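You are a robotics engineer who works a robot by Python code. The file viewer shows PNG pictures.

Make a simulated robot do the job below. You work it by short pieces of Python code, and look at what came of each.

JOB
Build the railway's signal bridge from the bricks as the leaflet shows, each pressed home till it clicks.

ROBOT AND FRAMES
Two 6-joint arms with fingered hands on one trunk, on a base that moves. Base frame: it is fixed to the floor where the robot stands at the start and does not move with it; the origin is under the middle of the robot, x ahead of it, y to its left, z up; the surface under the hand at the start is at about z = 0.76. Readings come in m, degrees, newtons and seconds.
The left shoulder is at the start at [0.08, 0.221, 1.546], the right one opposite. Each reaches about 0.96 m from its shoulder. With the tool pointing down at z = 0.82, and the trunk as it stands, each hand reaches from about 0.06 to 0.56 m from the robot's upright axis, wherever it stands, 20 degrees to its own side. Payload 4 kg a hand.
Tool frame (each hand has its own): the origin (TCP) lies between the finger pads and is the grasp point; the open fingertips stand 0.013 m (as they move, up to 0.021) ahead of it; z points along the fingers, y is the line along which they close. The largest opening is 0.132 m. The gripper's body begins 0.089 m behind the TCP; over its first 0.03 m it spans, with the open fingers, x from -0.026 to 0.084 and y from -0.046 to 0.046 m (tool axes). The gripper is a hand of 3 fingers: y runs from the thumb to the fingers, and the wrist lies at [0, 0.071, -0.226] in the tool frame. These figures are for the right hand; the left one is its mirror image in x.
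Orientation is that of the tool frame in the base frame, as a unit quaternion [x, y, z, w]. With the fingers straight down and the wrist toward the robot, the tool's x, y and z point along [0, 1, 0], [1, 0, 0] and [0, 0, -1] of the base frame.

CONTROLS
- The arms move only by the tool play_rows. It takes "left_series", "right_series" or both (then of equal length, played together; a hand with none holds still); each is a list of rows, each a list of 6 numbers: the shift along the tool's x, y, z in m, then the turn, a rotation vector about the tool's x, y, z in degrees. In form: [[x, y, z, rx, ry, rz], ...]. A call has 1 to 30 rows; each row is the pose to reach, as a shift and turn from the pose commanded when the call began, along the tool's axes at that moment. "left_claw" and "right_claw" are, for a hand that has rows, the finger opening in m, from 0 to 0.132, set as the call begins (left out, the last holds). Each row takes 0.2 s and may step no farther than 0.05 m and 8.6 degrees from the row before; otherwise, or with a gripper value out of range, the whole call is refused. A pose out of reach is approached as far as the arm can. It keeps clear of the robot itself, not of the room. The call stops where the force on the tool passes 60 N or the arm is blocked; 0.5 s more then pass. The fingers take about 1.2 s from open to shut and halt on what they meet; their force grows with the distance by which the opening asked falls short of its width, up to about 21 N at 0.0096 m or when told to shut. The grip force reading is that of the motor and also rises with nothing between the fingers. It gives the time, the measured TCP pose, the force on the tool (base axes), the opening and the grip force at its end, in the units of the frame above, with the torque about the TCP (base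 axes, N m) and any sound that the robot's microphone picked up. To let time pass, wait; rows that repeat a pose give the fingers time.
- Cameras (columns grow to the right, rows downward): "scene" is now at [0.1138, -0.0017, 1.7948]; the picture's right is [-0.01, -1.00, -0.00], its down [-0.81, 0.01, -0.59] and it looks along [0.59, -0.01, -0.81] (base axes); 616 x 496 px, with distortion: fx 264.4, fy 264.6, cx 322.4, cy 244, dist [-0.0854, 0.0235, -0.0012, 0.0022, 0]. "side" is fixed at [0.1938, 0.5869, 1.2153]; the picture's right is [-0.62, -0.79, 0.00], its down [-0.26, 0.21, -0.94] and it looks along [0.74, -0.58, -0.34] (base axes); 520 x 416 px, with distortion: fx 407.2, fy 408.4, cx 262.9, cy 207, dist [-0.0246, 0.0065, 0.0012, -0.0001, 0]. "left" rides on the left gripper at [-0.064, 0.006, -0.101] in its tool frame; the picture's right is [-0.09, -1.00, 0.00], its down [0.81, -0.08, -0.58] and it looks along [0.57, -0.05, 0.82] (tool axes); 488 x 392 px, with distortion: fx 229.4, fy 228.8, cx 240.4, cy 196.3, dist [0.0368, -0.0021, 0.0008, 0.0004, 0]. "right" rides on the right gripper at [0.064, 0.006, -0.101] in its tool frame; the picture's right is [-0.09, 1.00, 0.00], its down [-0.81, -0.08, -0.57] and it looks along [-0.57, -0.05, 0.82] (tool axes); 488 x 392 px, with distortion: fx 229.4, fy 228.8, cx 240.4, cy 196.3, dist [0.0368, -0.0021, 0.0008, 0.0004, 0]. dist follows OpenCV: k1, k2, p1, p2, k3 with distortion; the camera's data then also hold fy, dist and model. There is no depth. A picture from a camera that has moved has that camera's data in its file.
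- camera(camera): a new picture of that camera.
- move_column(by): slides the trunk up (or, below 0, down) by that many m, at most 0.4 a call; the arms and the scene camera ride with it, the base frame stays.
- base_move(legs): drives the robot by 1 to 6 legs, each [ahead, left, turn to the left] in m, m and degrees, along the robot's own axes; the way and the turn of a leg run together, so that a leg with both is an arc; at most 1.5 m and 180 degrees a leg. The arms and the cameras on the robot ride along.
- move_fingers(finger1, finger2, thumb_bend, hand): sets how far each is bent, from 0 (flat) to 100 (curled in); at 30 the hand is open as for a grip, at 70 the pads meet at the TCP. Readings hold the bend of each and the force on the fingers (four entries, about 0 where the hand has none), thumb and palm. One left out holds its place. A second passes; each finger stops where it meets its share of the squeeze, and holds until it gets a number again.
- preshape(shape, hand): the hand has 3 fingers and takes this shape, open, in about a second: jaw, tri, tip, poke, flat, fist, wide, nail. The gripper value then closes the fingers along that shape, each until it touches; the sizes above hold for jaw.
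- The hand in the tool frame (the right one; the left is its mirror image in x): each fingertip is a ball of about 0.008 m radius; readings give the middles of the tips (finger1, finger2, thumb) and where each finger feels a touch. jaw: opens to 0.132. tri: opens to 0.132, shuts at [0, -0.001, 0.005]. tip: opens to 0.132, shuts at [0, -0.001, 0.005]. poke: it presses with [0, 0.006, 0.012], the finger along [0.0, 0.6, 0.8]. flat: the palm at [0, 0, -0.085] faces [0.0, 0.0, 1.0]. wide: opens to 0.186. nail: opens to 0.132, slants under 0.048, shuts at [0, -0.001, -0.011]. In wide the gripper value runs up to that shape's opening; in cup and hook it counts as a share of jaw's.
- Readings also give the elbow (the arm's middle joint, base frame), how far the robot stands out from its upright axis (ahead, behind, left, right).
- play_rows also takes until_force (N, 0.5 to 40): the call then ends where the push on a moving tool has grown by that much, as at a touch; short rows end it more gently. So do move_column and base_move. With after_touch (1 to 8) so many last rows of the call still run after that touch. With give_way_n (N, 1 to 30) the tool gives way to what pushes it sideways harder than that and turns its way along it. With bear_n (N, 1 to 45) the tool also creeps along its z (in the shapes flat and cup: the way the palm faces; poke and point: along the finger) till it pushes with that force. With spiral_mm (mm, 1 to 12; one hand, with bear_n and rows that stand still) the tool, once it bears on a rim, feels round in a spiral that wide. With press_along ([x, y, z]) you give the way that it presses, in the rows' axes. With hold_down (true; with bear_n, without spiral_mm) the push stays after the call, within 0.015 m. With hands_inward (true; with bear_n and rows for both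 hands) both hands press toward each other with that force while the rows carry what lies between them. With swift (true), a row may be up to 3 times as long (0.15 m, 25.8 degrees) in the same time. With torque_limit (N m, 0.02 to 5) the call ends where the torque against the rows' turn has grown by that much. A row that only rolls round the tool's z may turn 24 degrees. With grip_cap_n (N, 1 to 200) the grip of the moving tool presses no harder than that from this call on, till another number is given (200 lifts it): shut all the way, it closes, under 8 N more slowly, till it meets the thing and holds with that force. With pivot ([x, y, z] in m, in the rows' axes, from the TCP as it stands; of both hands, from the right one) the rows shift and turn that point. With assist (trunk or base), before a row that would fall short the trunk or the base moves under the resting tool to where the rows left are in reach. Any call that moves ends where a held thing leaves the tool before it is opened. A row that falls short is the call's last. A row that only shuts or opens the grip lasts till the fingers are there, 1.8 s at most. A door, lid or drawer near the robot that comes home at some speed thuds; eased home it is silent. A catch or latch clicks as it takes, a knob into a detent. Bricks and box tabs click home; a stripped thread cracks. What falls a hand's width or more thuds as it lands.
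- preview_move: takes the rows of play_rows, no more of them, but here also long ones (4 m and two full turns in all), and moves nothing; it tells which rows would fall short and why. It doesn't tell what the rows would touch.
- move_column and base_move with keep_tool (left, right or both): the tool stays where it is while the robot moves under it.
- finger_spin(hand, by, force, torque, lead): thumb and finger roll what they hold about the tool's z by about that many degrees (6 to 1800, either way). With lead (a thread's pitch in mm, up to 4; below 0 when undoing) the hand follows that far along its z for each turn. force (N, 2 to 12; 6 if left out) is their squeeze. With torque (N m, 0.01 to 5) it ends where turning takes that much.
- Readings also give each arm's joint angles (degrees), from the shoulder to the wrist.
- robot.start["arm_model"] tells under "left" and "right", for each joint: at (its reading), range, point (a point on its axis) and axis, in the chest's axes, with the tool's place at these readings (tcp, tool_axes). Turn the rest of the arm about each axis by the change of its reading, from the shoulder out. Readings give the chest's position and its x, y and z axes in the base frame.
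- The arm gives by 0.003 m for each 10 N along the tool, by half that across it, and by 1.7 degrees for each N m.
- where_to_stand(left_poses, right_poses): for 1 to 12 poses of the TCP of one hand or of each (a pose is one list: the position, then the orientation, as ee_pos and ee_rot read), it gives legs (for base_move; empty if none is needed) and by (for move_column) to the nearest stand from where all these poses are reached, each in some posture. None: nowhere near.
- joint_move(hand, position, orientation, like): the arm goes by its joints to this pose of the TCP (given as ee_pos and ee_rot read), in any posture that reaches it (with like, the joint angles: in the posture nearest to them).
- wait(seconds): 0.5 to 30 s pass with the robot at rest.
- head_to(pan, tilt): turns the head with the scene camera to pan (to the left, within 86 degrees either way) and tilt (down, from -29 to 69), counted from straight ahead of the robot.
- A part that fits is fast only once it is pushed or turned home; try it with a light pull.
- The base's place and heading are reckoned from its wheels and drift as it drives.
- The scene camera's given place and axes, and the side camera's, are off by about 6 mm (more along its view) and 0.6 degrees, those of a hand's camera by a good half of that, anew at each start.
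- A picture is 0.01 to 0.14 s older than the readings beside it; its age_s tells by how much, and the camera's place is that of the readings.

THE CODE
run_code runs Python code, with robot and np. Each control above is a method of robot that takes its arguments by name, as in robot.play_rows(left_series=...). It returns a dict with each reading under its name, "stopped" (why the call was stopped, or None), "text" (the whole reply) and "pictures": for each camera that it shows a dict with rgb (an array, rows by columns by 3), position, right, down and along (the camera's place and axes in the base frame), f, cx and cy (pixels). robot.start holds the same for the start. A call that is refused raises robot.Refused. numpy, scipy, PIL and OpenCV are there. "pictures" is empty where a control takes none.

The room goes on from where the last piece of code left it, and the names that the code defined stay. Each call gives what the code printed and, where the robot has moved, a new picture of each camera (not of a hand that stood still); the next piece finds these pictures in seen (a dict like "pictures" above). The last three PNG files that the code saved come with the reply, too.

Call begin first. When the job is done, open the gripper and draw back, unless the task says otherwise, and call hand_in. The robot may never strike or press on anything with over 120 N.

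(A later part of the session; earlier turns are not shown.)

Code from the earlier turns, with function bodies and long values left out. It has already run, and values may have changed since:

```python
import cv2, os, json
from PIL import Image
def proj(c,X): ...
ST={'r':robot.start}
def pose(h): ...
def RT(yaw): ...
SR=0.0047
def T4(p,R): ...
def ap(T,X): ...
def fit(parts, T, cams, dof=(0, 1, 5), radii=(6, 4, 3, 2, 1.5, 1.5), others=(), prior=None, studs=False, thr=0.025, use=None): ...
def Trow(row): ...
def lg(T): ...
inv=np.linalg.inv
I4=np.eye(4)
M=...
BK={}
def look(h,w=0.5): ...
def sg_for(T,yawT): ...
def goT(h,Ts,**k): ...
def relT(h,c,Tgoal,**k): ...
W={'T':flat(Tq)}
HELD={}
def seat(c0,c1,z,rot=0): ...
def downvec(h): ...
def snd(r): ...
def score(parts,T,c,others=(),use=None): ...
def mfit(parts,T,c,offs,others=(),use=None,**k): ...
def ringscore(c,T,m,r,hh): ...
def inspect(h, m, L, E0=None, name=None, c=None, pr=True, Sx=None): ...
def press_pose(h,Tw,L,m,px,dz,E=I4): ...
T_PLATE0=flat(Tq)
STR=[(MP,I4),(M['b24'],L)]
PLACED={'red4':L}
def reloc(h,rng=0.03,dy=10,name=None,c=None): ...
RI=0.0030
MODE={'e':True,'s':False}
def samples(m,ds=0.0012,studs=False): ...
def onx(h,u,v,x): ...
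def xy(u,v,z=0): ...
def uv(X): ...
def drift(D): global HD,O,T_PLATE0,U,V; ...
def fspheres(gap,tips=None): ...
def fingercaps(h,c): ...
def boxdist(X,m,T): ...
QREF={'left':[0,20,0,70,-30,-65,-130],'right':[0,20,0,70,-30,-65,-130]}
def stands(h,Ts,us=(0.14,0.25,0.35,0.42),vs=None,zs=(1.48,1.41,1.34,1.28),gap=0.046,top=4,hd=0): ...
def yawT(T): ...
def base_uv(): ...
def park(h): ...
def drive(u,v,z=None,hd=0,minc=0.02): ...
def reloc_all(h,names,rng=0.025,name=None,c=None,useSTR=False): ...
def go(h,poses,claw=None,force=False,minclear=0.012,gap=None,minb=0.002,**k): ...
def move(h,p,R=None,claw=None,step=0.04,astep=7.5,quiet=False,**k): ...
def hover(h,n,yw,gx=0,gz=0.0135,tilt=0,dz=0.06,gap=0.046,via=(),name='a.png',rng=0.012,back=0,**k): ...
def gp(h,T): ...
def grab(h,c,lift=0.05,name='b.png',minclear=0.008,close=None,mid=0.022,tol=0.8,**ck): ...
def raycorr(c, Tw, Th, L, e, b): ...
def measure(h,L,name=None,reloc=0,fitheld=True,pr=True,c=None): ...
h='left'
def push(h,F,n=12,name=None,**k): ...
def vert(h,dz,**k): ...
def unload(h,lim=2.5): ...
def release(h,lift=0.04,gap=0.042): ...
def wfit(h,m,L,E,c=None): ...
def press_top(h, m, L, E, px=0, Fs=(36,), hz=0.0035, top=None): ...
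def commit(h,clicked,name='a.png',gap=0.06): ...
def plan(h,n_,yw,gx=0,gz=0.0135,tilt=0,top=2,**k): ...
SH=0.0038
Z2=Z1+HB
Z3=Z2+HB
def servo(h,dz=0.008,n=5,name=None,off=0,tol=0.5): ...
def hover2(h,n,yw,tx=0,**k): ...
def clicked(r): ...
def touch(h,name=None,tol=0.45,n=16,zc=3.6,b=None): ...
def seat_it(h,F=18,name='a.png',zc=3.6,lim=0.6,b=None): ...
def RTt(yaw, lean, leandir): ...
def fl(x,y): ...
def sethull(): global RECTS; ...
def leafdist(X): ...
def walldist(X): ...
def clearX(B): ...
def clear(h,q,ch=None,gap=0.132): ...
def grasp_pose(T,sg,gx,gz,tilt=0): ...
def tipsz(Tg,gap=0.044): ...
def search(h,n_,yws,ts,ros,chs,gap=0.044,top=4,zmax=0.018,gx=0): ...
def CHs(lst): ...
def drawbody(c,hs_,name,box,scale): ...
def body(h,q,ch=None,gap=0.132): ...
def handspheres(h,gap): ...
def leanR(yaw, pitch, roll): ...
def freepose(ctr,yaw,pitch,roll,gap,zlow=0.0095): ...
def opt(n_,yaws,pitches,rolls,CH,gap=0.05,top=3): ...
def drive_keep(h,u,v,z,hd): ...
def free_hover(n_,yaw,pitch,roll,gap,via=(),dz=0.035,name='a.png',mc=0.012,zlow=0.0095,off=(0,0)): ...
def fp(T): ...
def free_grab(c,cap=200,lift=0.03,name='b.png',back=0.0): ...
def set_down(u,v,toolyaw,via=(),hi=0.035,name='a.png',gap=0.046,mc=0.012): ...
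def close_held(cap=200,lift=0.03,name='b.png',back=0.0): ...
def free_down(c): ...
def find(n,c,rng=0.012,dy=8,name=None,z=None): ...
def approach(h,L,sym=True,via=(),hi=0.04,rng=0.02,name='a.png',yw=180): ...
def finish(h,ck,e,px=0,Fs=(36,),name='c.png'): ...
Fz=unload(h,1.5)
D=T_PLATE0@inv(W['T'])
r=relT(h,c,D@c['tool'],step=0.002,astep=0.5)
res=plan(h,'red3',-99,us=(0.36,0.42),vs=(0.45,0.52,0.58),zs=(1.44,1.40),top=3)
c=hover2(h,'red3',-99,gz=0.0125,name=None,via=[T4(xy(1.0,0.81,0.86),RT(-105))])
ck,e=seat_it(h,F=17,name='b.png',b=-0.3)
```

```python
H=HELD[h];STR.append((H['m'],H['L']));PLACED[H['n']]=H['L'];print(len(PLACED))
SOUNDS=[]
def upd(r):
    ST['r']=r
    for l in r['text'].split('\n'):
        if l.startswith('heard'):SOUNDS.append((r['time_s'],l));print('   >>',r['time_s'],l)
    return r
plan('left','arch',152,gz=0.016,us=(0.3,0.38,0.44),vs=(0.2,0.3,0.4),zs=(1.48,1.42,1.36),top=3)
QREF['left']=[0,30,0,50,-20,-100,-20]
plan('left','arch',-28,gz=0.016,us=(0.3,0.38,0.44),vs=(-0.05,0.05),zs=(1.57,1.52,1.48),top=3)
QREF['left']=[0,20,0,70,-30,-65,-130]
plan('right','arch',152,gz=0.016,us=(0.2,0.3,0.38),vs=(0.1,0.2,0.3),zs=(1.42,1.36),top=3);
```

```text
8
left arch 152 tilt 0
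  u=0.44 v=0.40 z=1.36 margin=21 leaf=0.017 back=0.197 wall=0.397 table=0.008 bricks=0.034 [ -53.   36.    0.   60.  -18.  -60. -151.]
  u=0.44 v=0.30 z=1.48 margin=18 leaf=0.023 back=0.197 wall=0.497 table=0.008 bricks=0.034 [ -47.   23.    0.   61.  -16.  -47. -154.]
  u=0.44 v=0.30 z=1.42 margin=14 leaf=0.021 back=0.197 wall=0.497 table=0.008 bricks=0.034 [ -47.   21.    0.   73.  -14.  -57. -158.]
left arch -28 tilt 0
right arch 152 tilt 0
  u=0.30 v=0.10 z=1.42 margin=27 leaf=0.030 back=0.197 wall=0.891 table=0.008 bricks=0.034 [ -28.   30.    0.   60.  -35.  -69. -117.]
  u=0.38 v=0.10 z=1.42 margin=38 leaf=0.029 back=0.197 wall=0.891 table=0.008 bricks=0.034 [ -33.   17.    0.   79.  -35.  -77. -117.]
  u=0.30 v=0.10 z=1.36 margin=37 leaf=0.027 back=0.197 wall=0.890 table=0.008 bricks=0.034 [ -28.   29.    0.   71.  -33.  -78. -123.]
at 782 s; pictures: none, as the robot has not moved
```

```python
go(h,[(xy(0.62,0.30,0.95),RT(-180)),(xy(0.58,0.11,0.95),RT(-200))],claw=0.06)
drive(0.15,0.33);drive(0.43,0.33,1.46)
print(uv(pose(h)[0]))
go(h,[(xy(0.86,0.05,0.88),RT(-205))])
c=reloc_all(h,['arch','orange','blackR'],rng=0.02)
T_,i_=find('arch',c,0.005,4);BK['arch']['T']=T_
Tn=T_;sgn=-np.sign((inv(Tn)@np.r_[c['position'],1])[1])*-1
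# rectify the side face that the camera sees
xs=np.arange(-0.056,0.056,0.0001);zs=np.arange(0.026,-0.004,-0.0001);XX,ZZ=np.meshgrid(xs,zs)
u_=proj(c,ap(Tn,np.c_[XX.ravel(),np.full(XX.size,sgn*0.0159),ZZ.ravel()])).reshape(*XX.shape,2).astype(np.float32)
im=cv2.remap(c['rgb'],u_[...,0],u_[...,1],cv2.INTER_CUBIC).copy()
for z_ in(0,0.0064,0.0128,0.0192):im[int((0.026-z_)/0.0001),::8]=(255,0,255)
Image.fromarray(im).save('b.png')
c=hover2(h,'arch',152,gz=0.016,name='a.png',dz=0.05,minclear=0.012)
```

```text
stand (array([0.1482, 0.3312]), -25.5) 1.4013
stand (array([0.4305, 0.3297]), -25.2) 1.4584
[0.8533 0.0357 1.0058]
map shift [3.5 3.6 0.  0.  0.  0.2] 0.82 345
arch uvz=[0.9365 0.1114 0.7605] tilt=[0. 0.] yawT=61.57 0.75 120 moved 0.2 mm
arch uvz=[0.9359 0.1115 0.7605] tilt=[0. 0.] yawT=61.10 0.84 250 moved 0.7 mm
at 794 s; pictures: scene, right, left, side, b.png, a.png
```

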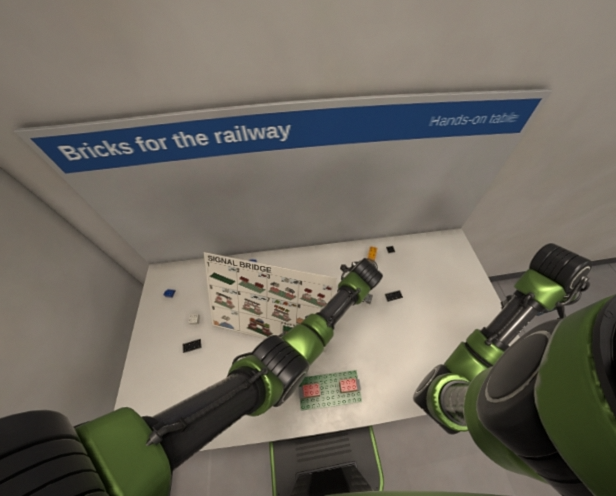

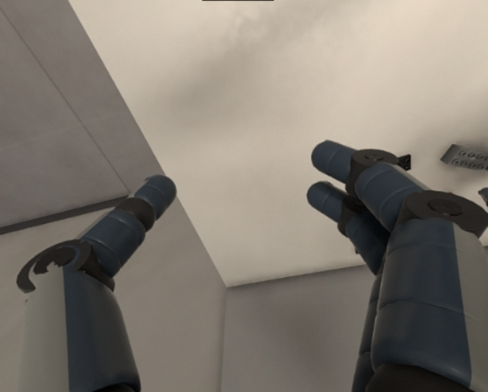

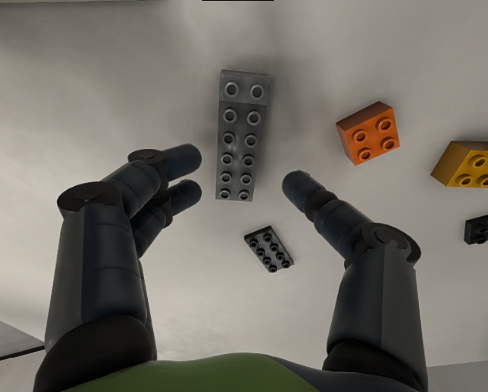

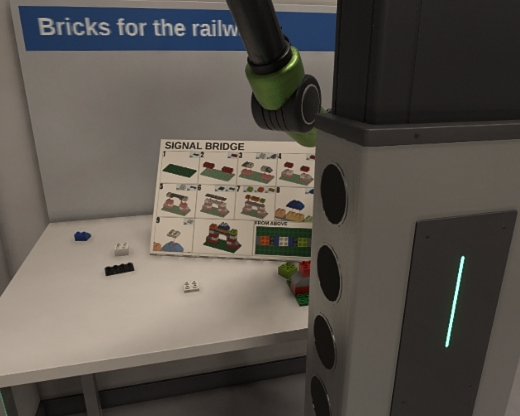

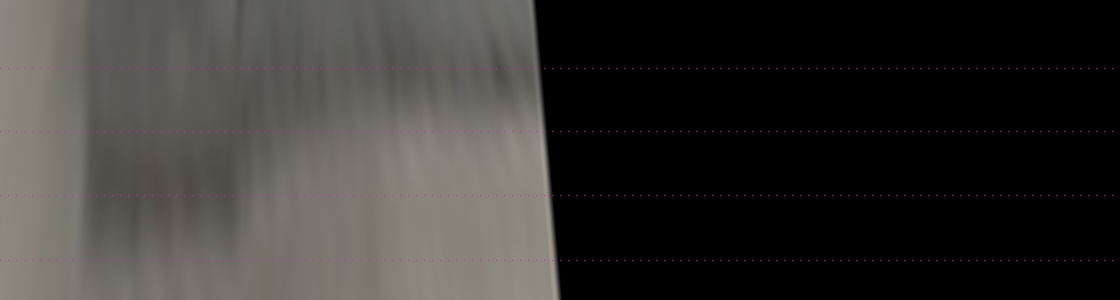

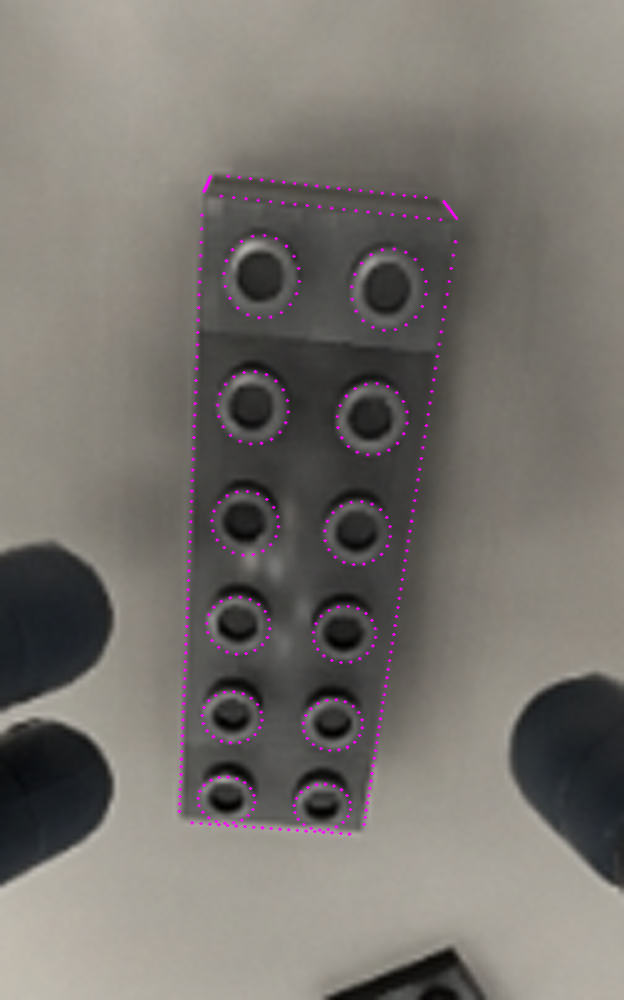

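```python
Tk=T4(*pose(h));goT(h,[Tk@Trow([-0.01,0.085,0.015,0,0,0])],claw=0.09)
c2=look(h);Tn,i_=find('arch',c2,0.004,2)
sgn=np.sign((inv(Tn)@np.r_[c2['position'],1])[1])
u_=proj(c2,ap(Tn,np.c_[XX.ravel(),np.full(XX.size,sgn*0.0159),ZZ.ravel()])).reshape(*XX.shape,2).astype(np.float32)
im=cv2.remap(c2['rgb'],u_[...,0],u_[...,1],cv2.INTER_CUBIC).copy()
for z_ in(0,0.0064,0.0128,0.0192):im[int((0.026-z_)/0.0001),::8]=(255,0,255)
Image.fromarray(im).save('b.png')
```

```text
arch uvz=[0.9363 0.1118 0.7605] tilt=[0. 0.] yawT=61.65 0.72 211 moved 0.6 mm
at 796 s; pictures: scene, left, side, b.png
```

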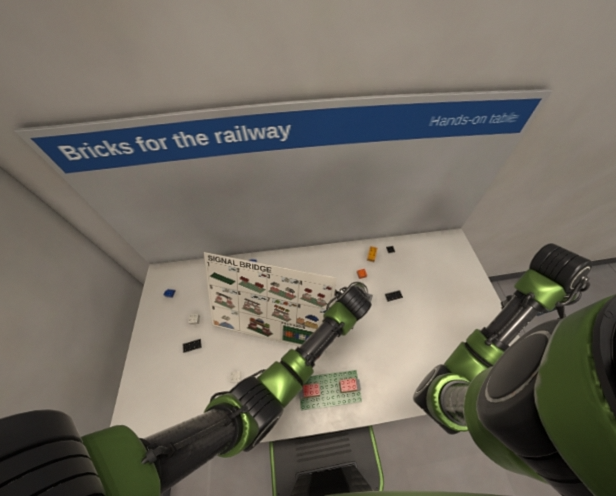

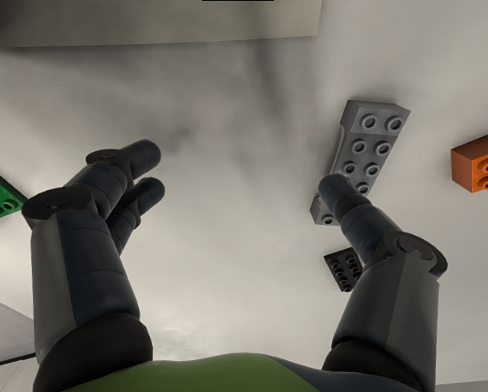

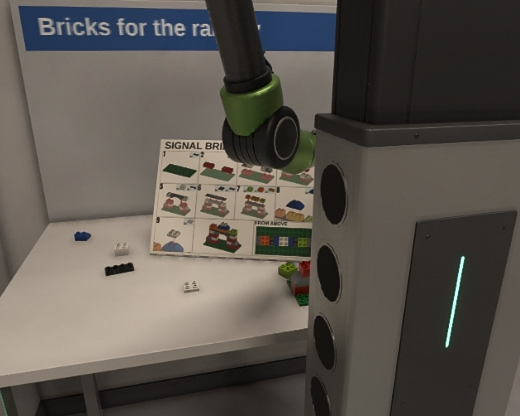

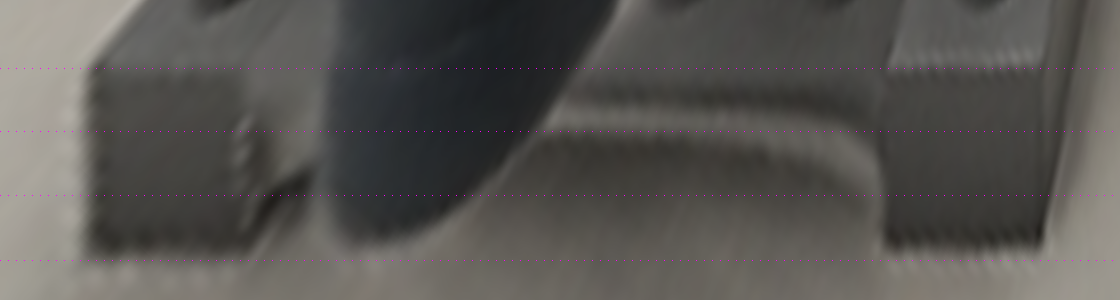

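```python
c=hover2(h,'arch',152,gz=0.0158,name=None,dz=0.05)
grab(h,c,name='a.png',tol=0.6)
```

```text
arch uvz=[0.9363 0.1126 0.7605] tilt=[0. 0.] yawT=61.08 0.82 249 moved 1.2 mm
arch uvz=[0.9371 0.1117 0.7605] tilt=[0. 0.] yawT=61.22 0.95 243 moved 1.2 mm
at grasp [ 0.5  0.8 -0.6 -0.1 -0.1  0.2] [0.1, 0.1, 0.2]
gap=0.0281 gf=20.5 ff=[10.1, 10.3, 0.0, 0.0, 20.4, 0.1] tips=[[-0.012, 0.0218, 0.0051], [0.0122, 0.0223, 0.0052], [-0.0002, -0.0214, 0.0025]] F=[0.7, 0.2, 0.3] []
held [0.56 1.35 0.43 2.23 0.52 0.13] 0.97 200 0.0282 []
at 807 s; pictures: scene, left, side, a.png
```

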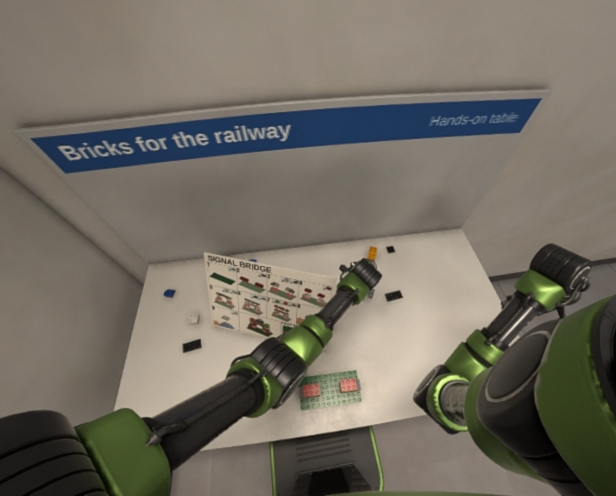

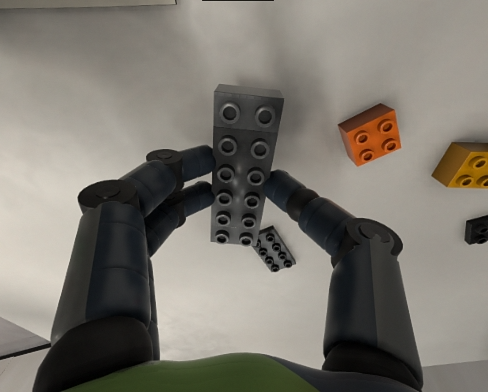

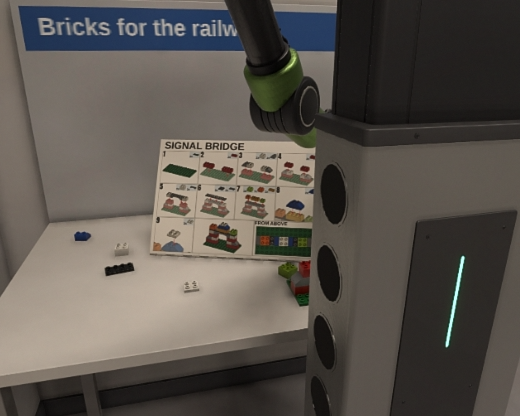

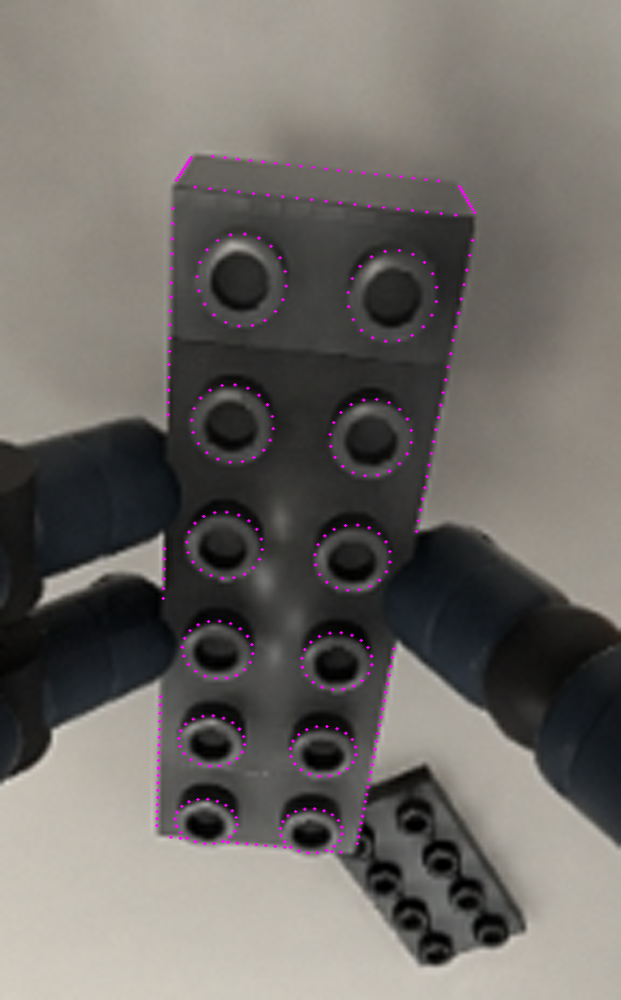

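```python
go(h,[(xy(0.88,0.05,0.90),RT(-205)),(xy(0.86,0.04,0.97),RT(-205))])
drive(0.15,0.33);drive(0.15,0.38,1.42)
L=approach(h,seat(3,8,Z3,0),via=[T4(xy(0.62,0.18,0.94),RT(-190))],name=None)
e=servo(h,0.007,tol=0.6,name='a.png')
ck,e=seat_it(h,F=15,name='b.png',b=-0.3)
```

```text
stand (array([0.1478, 0.3287]), -25.3) 1.4579
stand (array([0.1475, 0.3816]), -25.2) 1.4228
err [ 6.31 -2.34 40.97 -0.08 -0.44  1.19] inl 0.89 329 0.52 zpl 0.7593 F [0.09, 0.1, -0.45]
map shift [ 4.3 -1.5 -0.   0.   0.  -0.5]
err [ 6.27 -2.73 40.91  0.01 -0.54  0.7 ] inl 0.89 330 0.88 zpl 0.7593 F [-0.07, -0.03, -0.01]
err [ 0.35 -0.56 13.28  0.12 -0.22  0.24] inl 0.93 270 0.92 zpl 0.7603 F [0.3, -0.01, 0.03]
err [ 0.    0.26  6.6  -0.03  0.2  -0.15] inl 0.92 277 0.9 zpl 0.7594 F [0.06, -0.1, -0.22]
(0.27 0.28 5.8|0.3) (0.42 -0.79 5.1|0.3) (-0.37 -0.66 4.3|0.4) (-0.03 0.70 4.4|0.2) (-0.04 0.68 4.4|-0.4) (0.48 -0.63 4.6|-0.4) (-0.14 -0.26 3.8|0.3) (-0.13 -0.24 3.8|0.3) (-0.03 -0.17 3.4|1.5) (-0.11 -0.06 2.9|3.0)
touch [-0.11 -0.06  2.91 -0.07  0.09  0.1 ] F 3.0
corrected [ 0.08 -0.04]
   >> 839.6 heard: click
push 15 ['heard: click'] [0.08, 1.37, 11.82] 0.0297
err [-0.12 -0.05 -0.16 -0.57  0.29  0.11] inl 0.91 276 0.9 zpl 0.7600 F [0.07, 2.13, 14.01]
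at 840 s; pictures: scene, right, left, side, a.png, b.png
```

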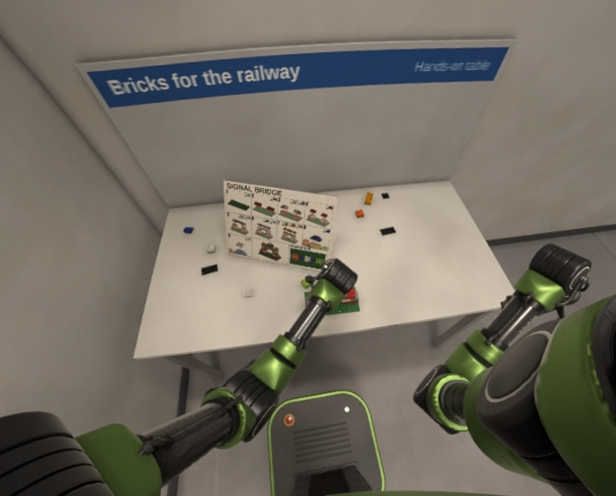

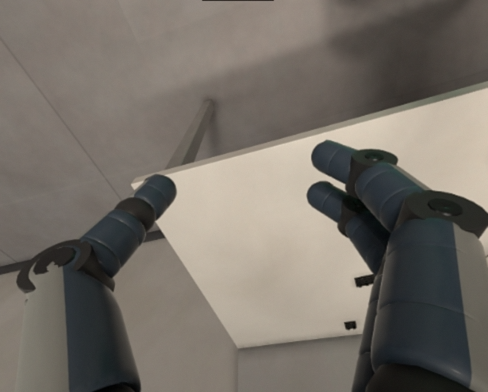

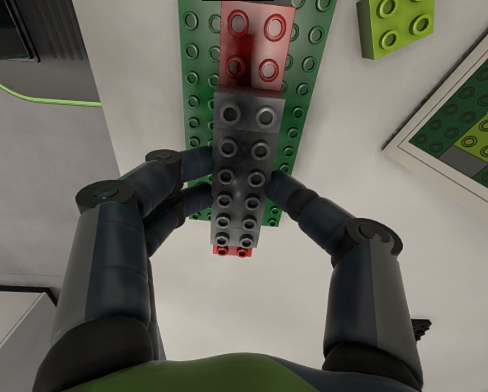

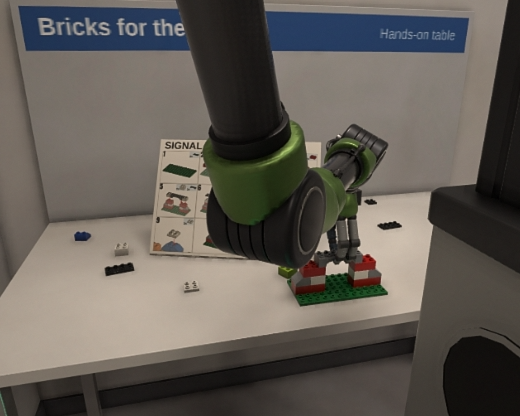

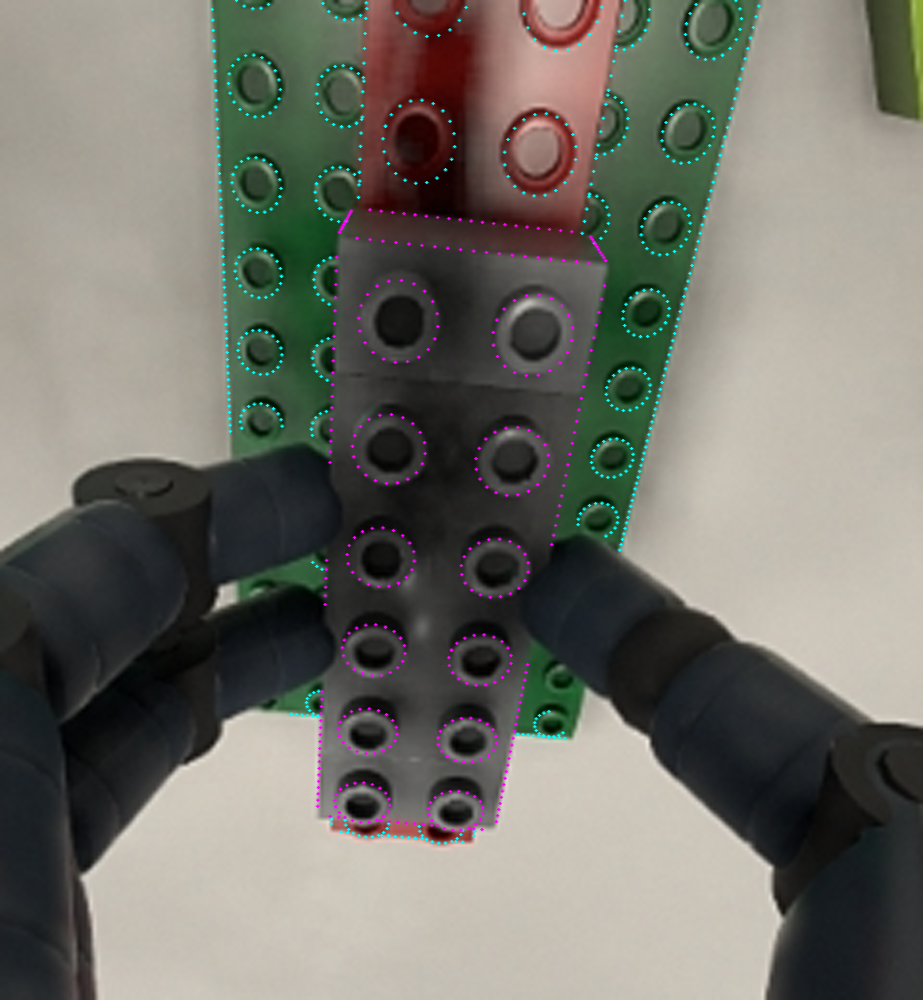

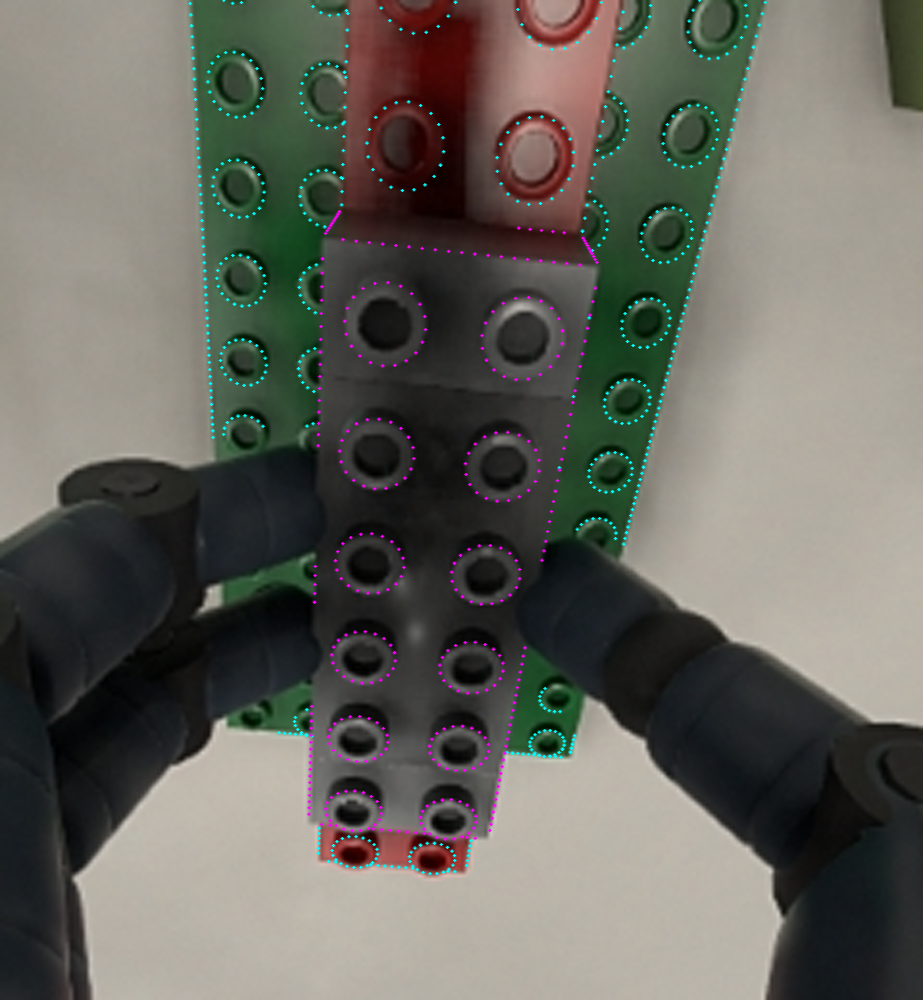

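```python
release(h);H=HELD[h]
for px in(0.030,-0.030):
    c,Tw=wfit(h,H['m'],H['L'],I4);T=Tw@H['L'];g=grasp_pose(T,sg_for(T,180),px,0.019+0.045);relT(h,c,g,step=0.015)
    press_top(h,H['m'],H['L'],I4,px,(26,))
commit(h,True,'a.png');
```

```text
released at 2.24 [] [-0.14, -0.24, 0.95] 0.0432
press offset [ 0.8 -0.3  2.1 -0.   0.  -0. ] [0.1, 0.42, -0.06]
press 26 [] [-0.34, 3.83, 20.95] 0.8574
press offset [-2.1 -0.2  2.2 -0.4  0.3 -0.2] [0.0, 0.11, -0.02]
press 26 [] [-1.09, 3.07, 21.17] 0.8575
seat err [-0.37  0.08 -0.38 -0.34  0.2   0.06] inl 0.84 0.9 198
placed arch 9 plate from start 1.0 mm
at 889 s; pictures: scene, left, side, a.png
```

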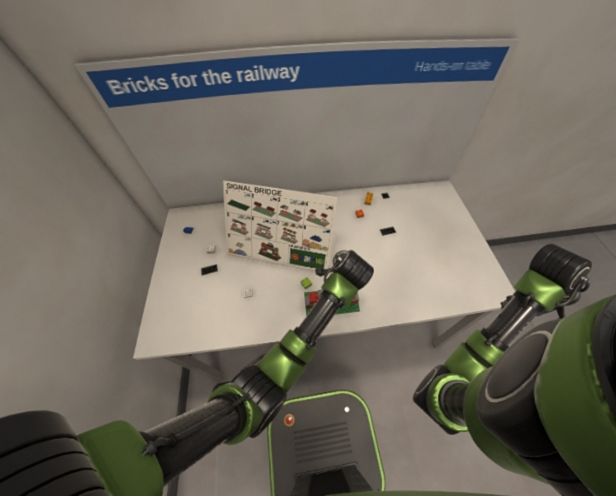

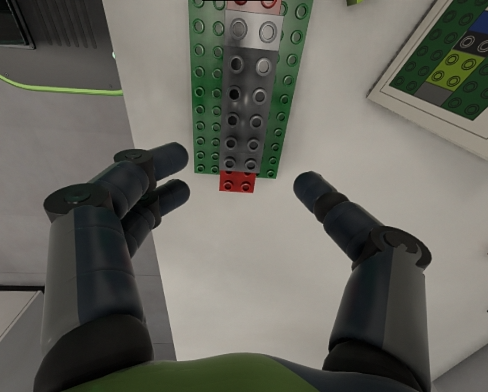

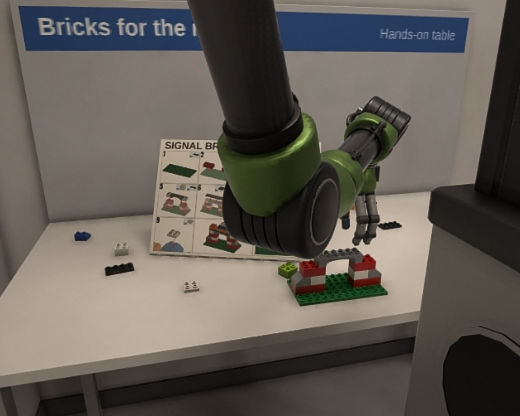

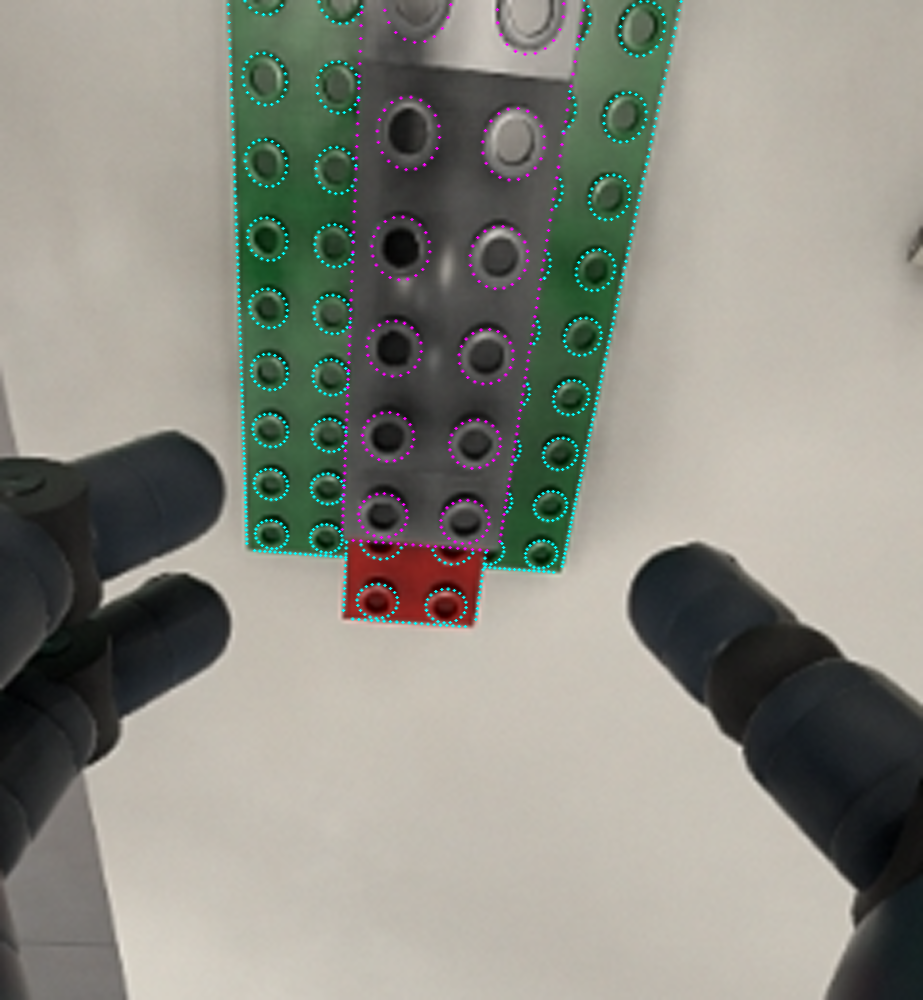

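```python
def samples(m,ds=0.0012,studs=False):
    X=[];Tn=[];kd=[]
    for a,b in m['E']:
        L=np.linalg.norm(b-a);n=int(L/ds)
        for s in (np.arange(n)+.5)/max(n,1):
            if min(s,1-s)*L>0.0009:X.append(a+(b-a)*s);Tn.append((b-a)/L);kd.append(0)
    if studs or MODE['s'] or m.get('rims'):
        r_=SR if studs else RI
        for s in m['st']:
            for t in np.linspace(0,2*np.pi,20 if studs else 14,endpoint=False):
                X.append(s+[r_*np.cos(t),r_*np.sin(t),SH if studs else 0.0041]);Tn.append([-np.sin(t),np.cos(t),0]);kd.append(1)
    return np.array(X),np.array(Tn),np.array(kd)
SH=0.0040
c=look(h);T0_,i0=fit(STR,W['T'],[c],dof=range(6),radii=(2,1.5,1.2),prior=[5,5,2,0.05,0.05,3])
M['arch']['rims']=True;T1_,i1=fit(STR,W['T'],[c],dof=range(6),radii=(2,1.5,1.2),prior=[5,5,2,0.05,0.05,3]);print(lg(inv(T0_)@T1_).round(2),i0['inl'],i1['inl'],i1['n'])
go(h,[(xy(0.62,0.26,0.95),RT(-175)),(xy(0.62,0.50,0.95),RT(-160)),(xy(0.68,0.72,0.92),RT(-125))])
res=plan(h,'w2',-93,us=(0.26,0.32),vs=(0.38,0.45),zs=(1.42,),top=3)
drive(*res[0][1:4])
c=reloc_all(h,'blue1 w2 blackL'.split())
c=hover2(h,'w2',-93,gz=0.0125,tx=0.002,name='b.png',via=[T4(xy(0.88,0.78,0.86),RT(-105))])
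grab(h,c,name='a.png',tol=0.7)
```

```text
[-0.11 -0.03  0.08  0.01 -0.01  0.01] 0.96 0.94 722
left w2 -93 tilt 0
  u=0.32 v=0.38 z=1.42 margin=29 leaf=0.015 back=0.235 wall=0.292 table=0.006 bricks=0.052 [  7.  25.   0.  68. -39. -86. -99.]
  u=0.32 v=0.45 z=1.42 margin=24 leaf=0.015 back=0.235 wall=0.292 table=0.006 bricks=0.052 [ -1.  24.   0.  69. -40. -91. -94.]
stand (array([0.3315, 0.3789]), -25.3) 1.4225
map shift [1.6 2.2 0.  0.  0.  0.2] 0.78 534
w2 uvz=[0.934  0.7318 0.7605] tilt=[0. 0.] yawT=177.74 0.87 197 moved 1.7 mm
w2 uvz=[0.9337 0.7321 0.7605] tilt=[0. 0.] yawT=177.62 0.82 196 moved 0.4 mm
at grasp [ 0.1 -0.1  0.6 -0.1 -0.1  0. ] [0.2, 0.0, 0.1]
gap=0.0285 gf=21.2 ff=[10.1, 9.4, 0.0, 0.0, 19.5, 0.1] tips=[[-0.0121, 0.022, 0.0051], [0.0123, 0.0203, 0.0051], [0.0, -0.0221, 0.0026]] F=[0.3, -0.2, 1.0] []
held [ 0.44  0.25  0.24  1.54 -1.21  1.2 ] 0.98 101 0.0285 []
at 908 s; pictures: scene, right, left, side, b.png, a.png
```

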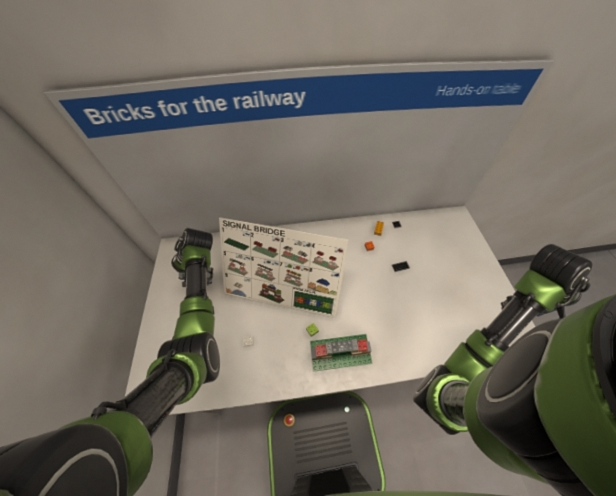

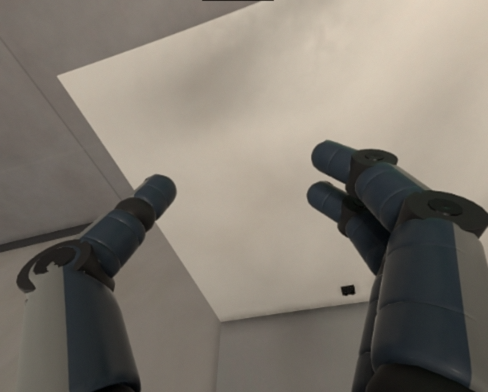

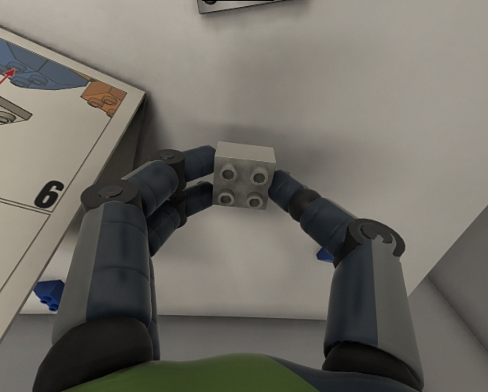

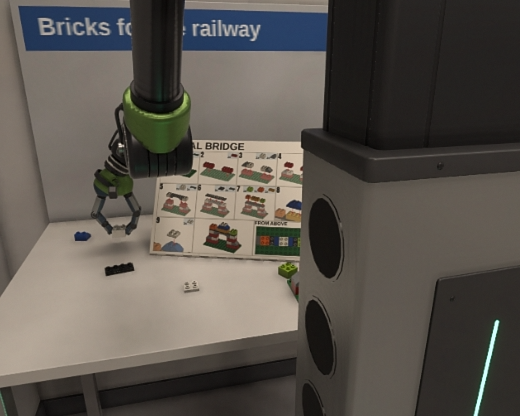

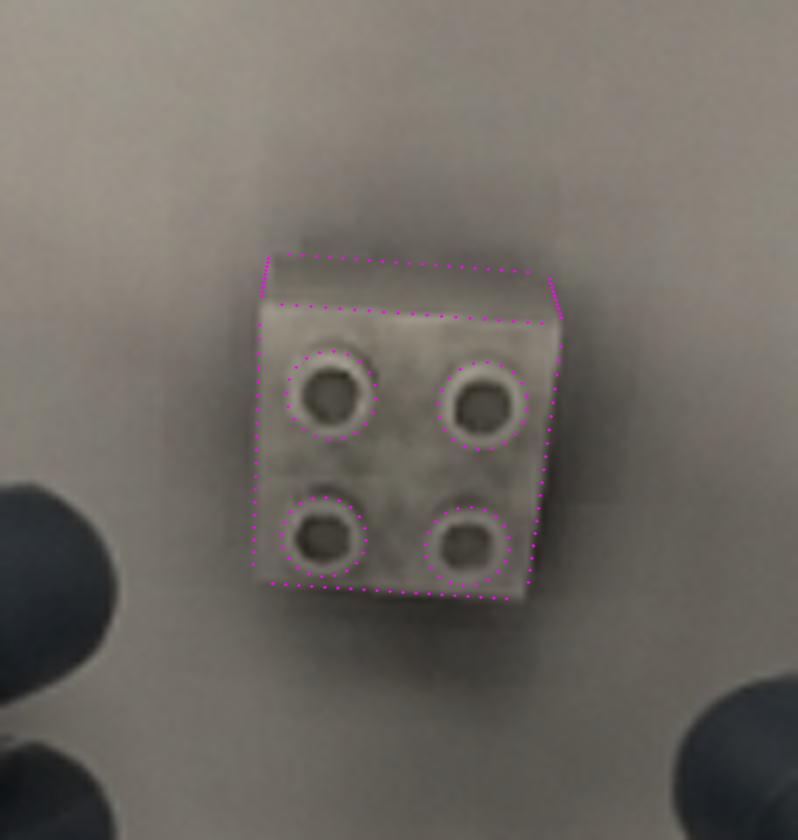

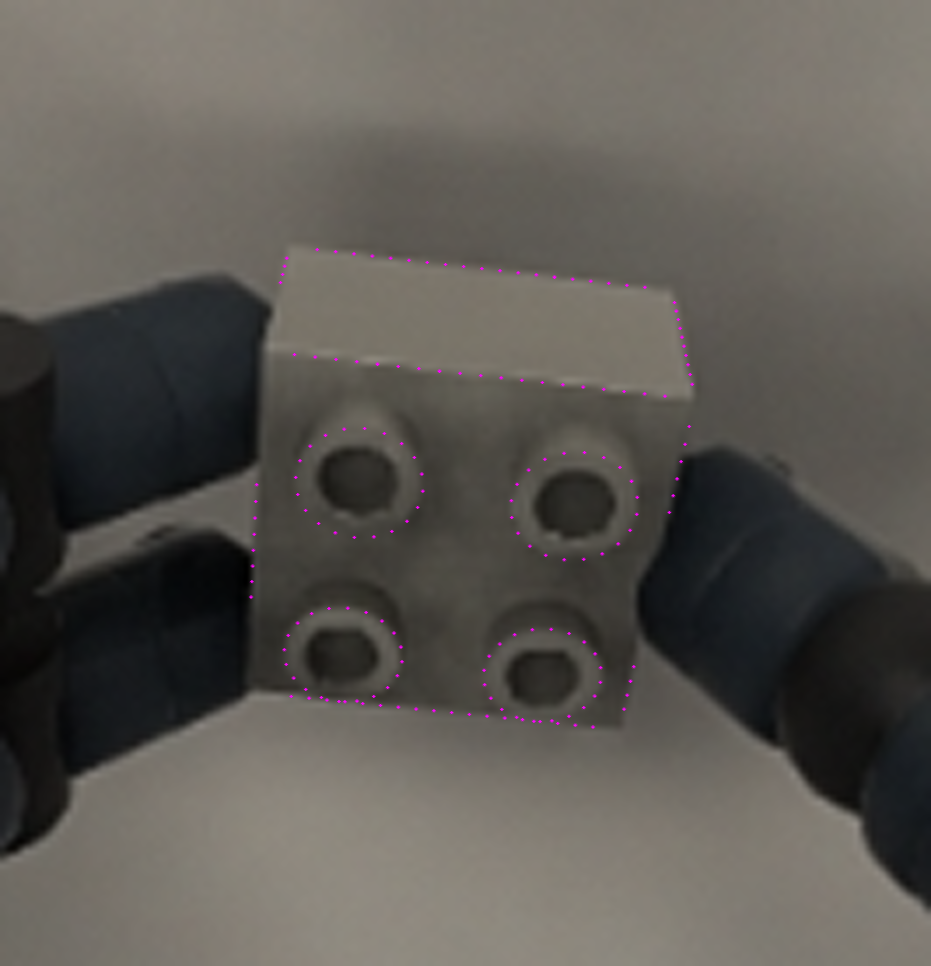

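```python
go(h,[(xy(0.90,0.78,0.87),RT(-100)),(xy(0.80,0.74,0.95),RT(-135))])
drive(0.15,0.36)
L=approach(h,seat(9,10,Z3,0),via=[T4(xy(0.62,0.45,0.95),RT(-165)),T4(xy(0.63,0.25,0.93),RT(-178))],name=None)
e=servo(h,0.029,off=1.3,tol=0.6)
e=servo(h,0.007,off=1.0,name='a.png',tol=0.7)
ck,e=seat_it(h,name='b.png',b=-0.3)
if e[2]<4:
    n0=len(SOUNDS);release(h);ck=ck or len(SOUNDS)>n0;E=commit(h,ck,name=None)
```

```text
stand (array([0.1496, 0.3612]), -25.5) 1.4223
err [ 5.82 -0.62 39.58  0.09  0.32  0.18] inl 0.95 446 0.88 zpl 0.7599 F [0.11, -0.15, -0.25]
map shift [ 3.2  0.1  0.   0.   0.  -0.2]
err [ 5.78 -0.67 39.58  0.11  0.39  0.23] inl 0.95 445 0.86 zpl 0.7599 F [-0.3, 0.28, 0.23]
err [-2.4   0.38 29.57  0.07 -0.17  0.24] inl 0.92 430 0.89 zpl 0.7600 F [0.19, 0.01, 0.09]
err [-1.07 -0.24 28.79 -0.07  0.35 -0.06] inl 0.97 432 0.85 zpl 0.7605 F [0.0, 0.1, 0.03]
err [-1.06 -0.22 28.75 -0.04  0.4  -0.03] inl 0.97 432 0.86 zpl 0.7605 F [-0.25, -0.42, 0.14]
err [-1.1   0.01  7.55 -0.02 -0.03 -0.06] inl 0.94 406 0.91 zpl 0.7603 F [0.03, 0.23, 0.07]
(-0.71 -0.27 6.7|-0.3) (-0.45 -0.37 5.9|-0.8) (0.20 0.25 5.1|-0.2) (0.13 -0.82 4.3|-0.6) (-0.00 -0.11 3.7|-0.1) (-0.11 -0.17 3.2|0.3) (-0.09 -0.18 3.1|0.9) (-0.27 -0.25 2.8|3.3)
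touch [-0.27 -0.25  2.76 -0.01  0.43  0.17] F 3.3
corrected [-0.01 -0.22]
   >> 940.7 heard: click
push 18 ['heard: click'] [-0.98, 2.99, 14.63] 0.0304
err [-0.39 -0.07 -0.27 -0.1  -0.48  0.  ] inl 0.94 395 0.98 zpl 0.7607 F [0.04, 3.26, 17.23]
released at 2.84 [] [0.03, 0.37, 0.65] 0.0412
seat err [-0.01 -0.01 -0.22 -0.07 -0.9   0.17] inl 0.95 1.0 97
placed w2 10 plate from start 1.8 mm
at 950 s; pictures: scene, right, left, side, a.png, b.png
```

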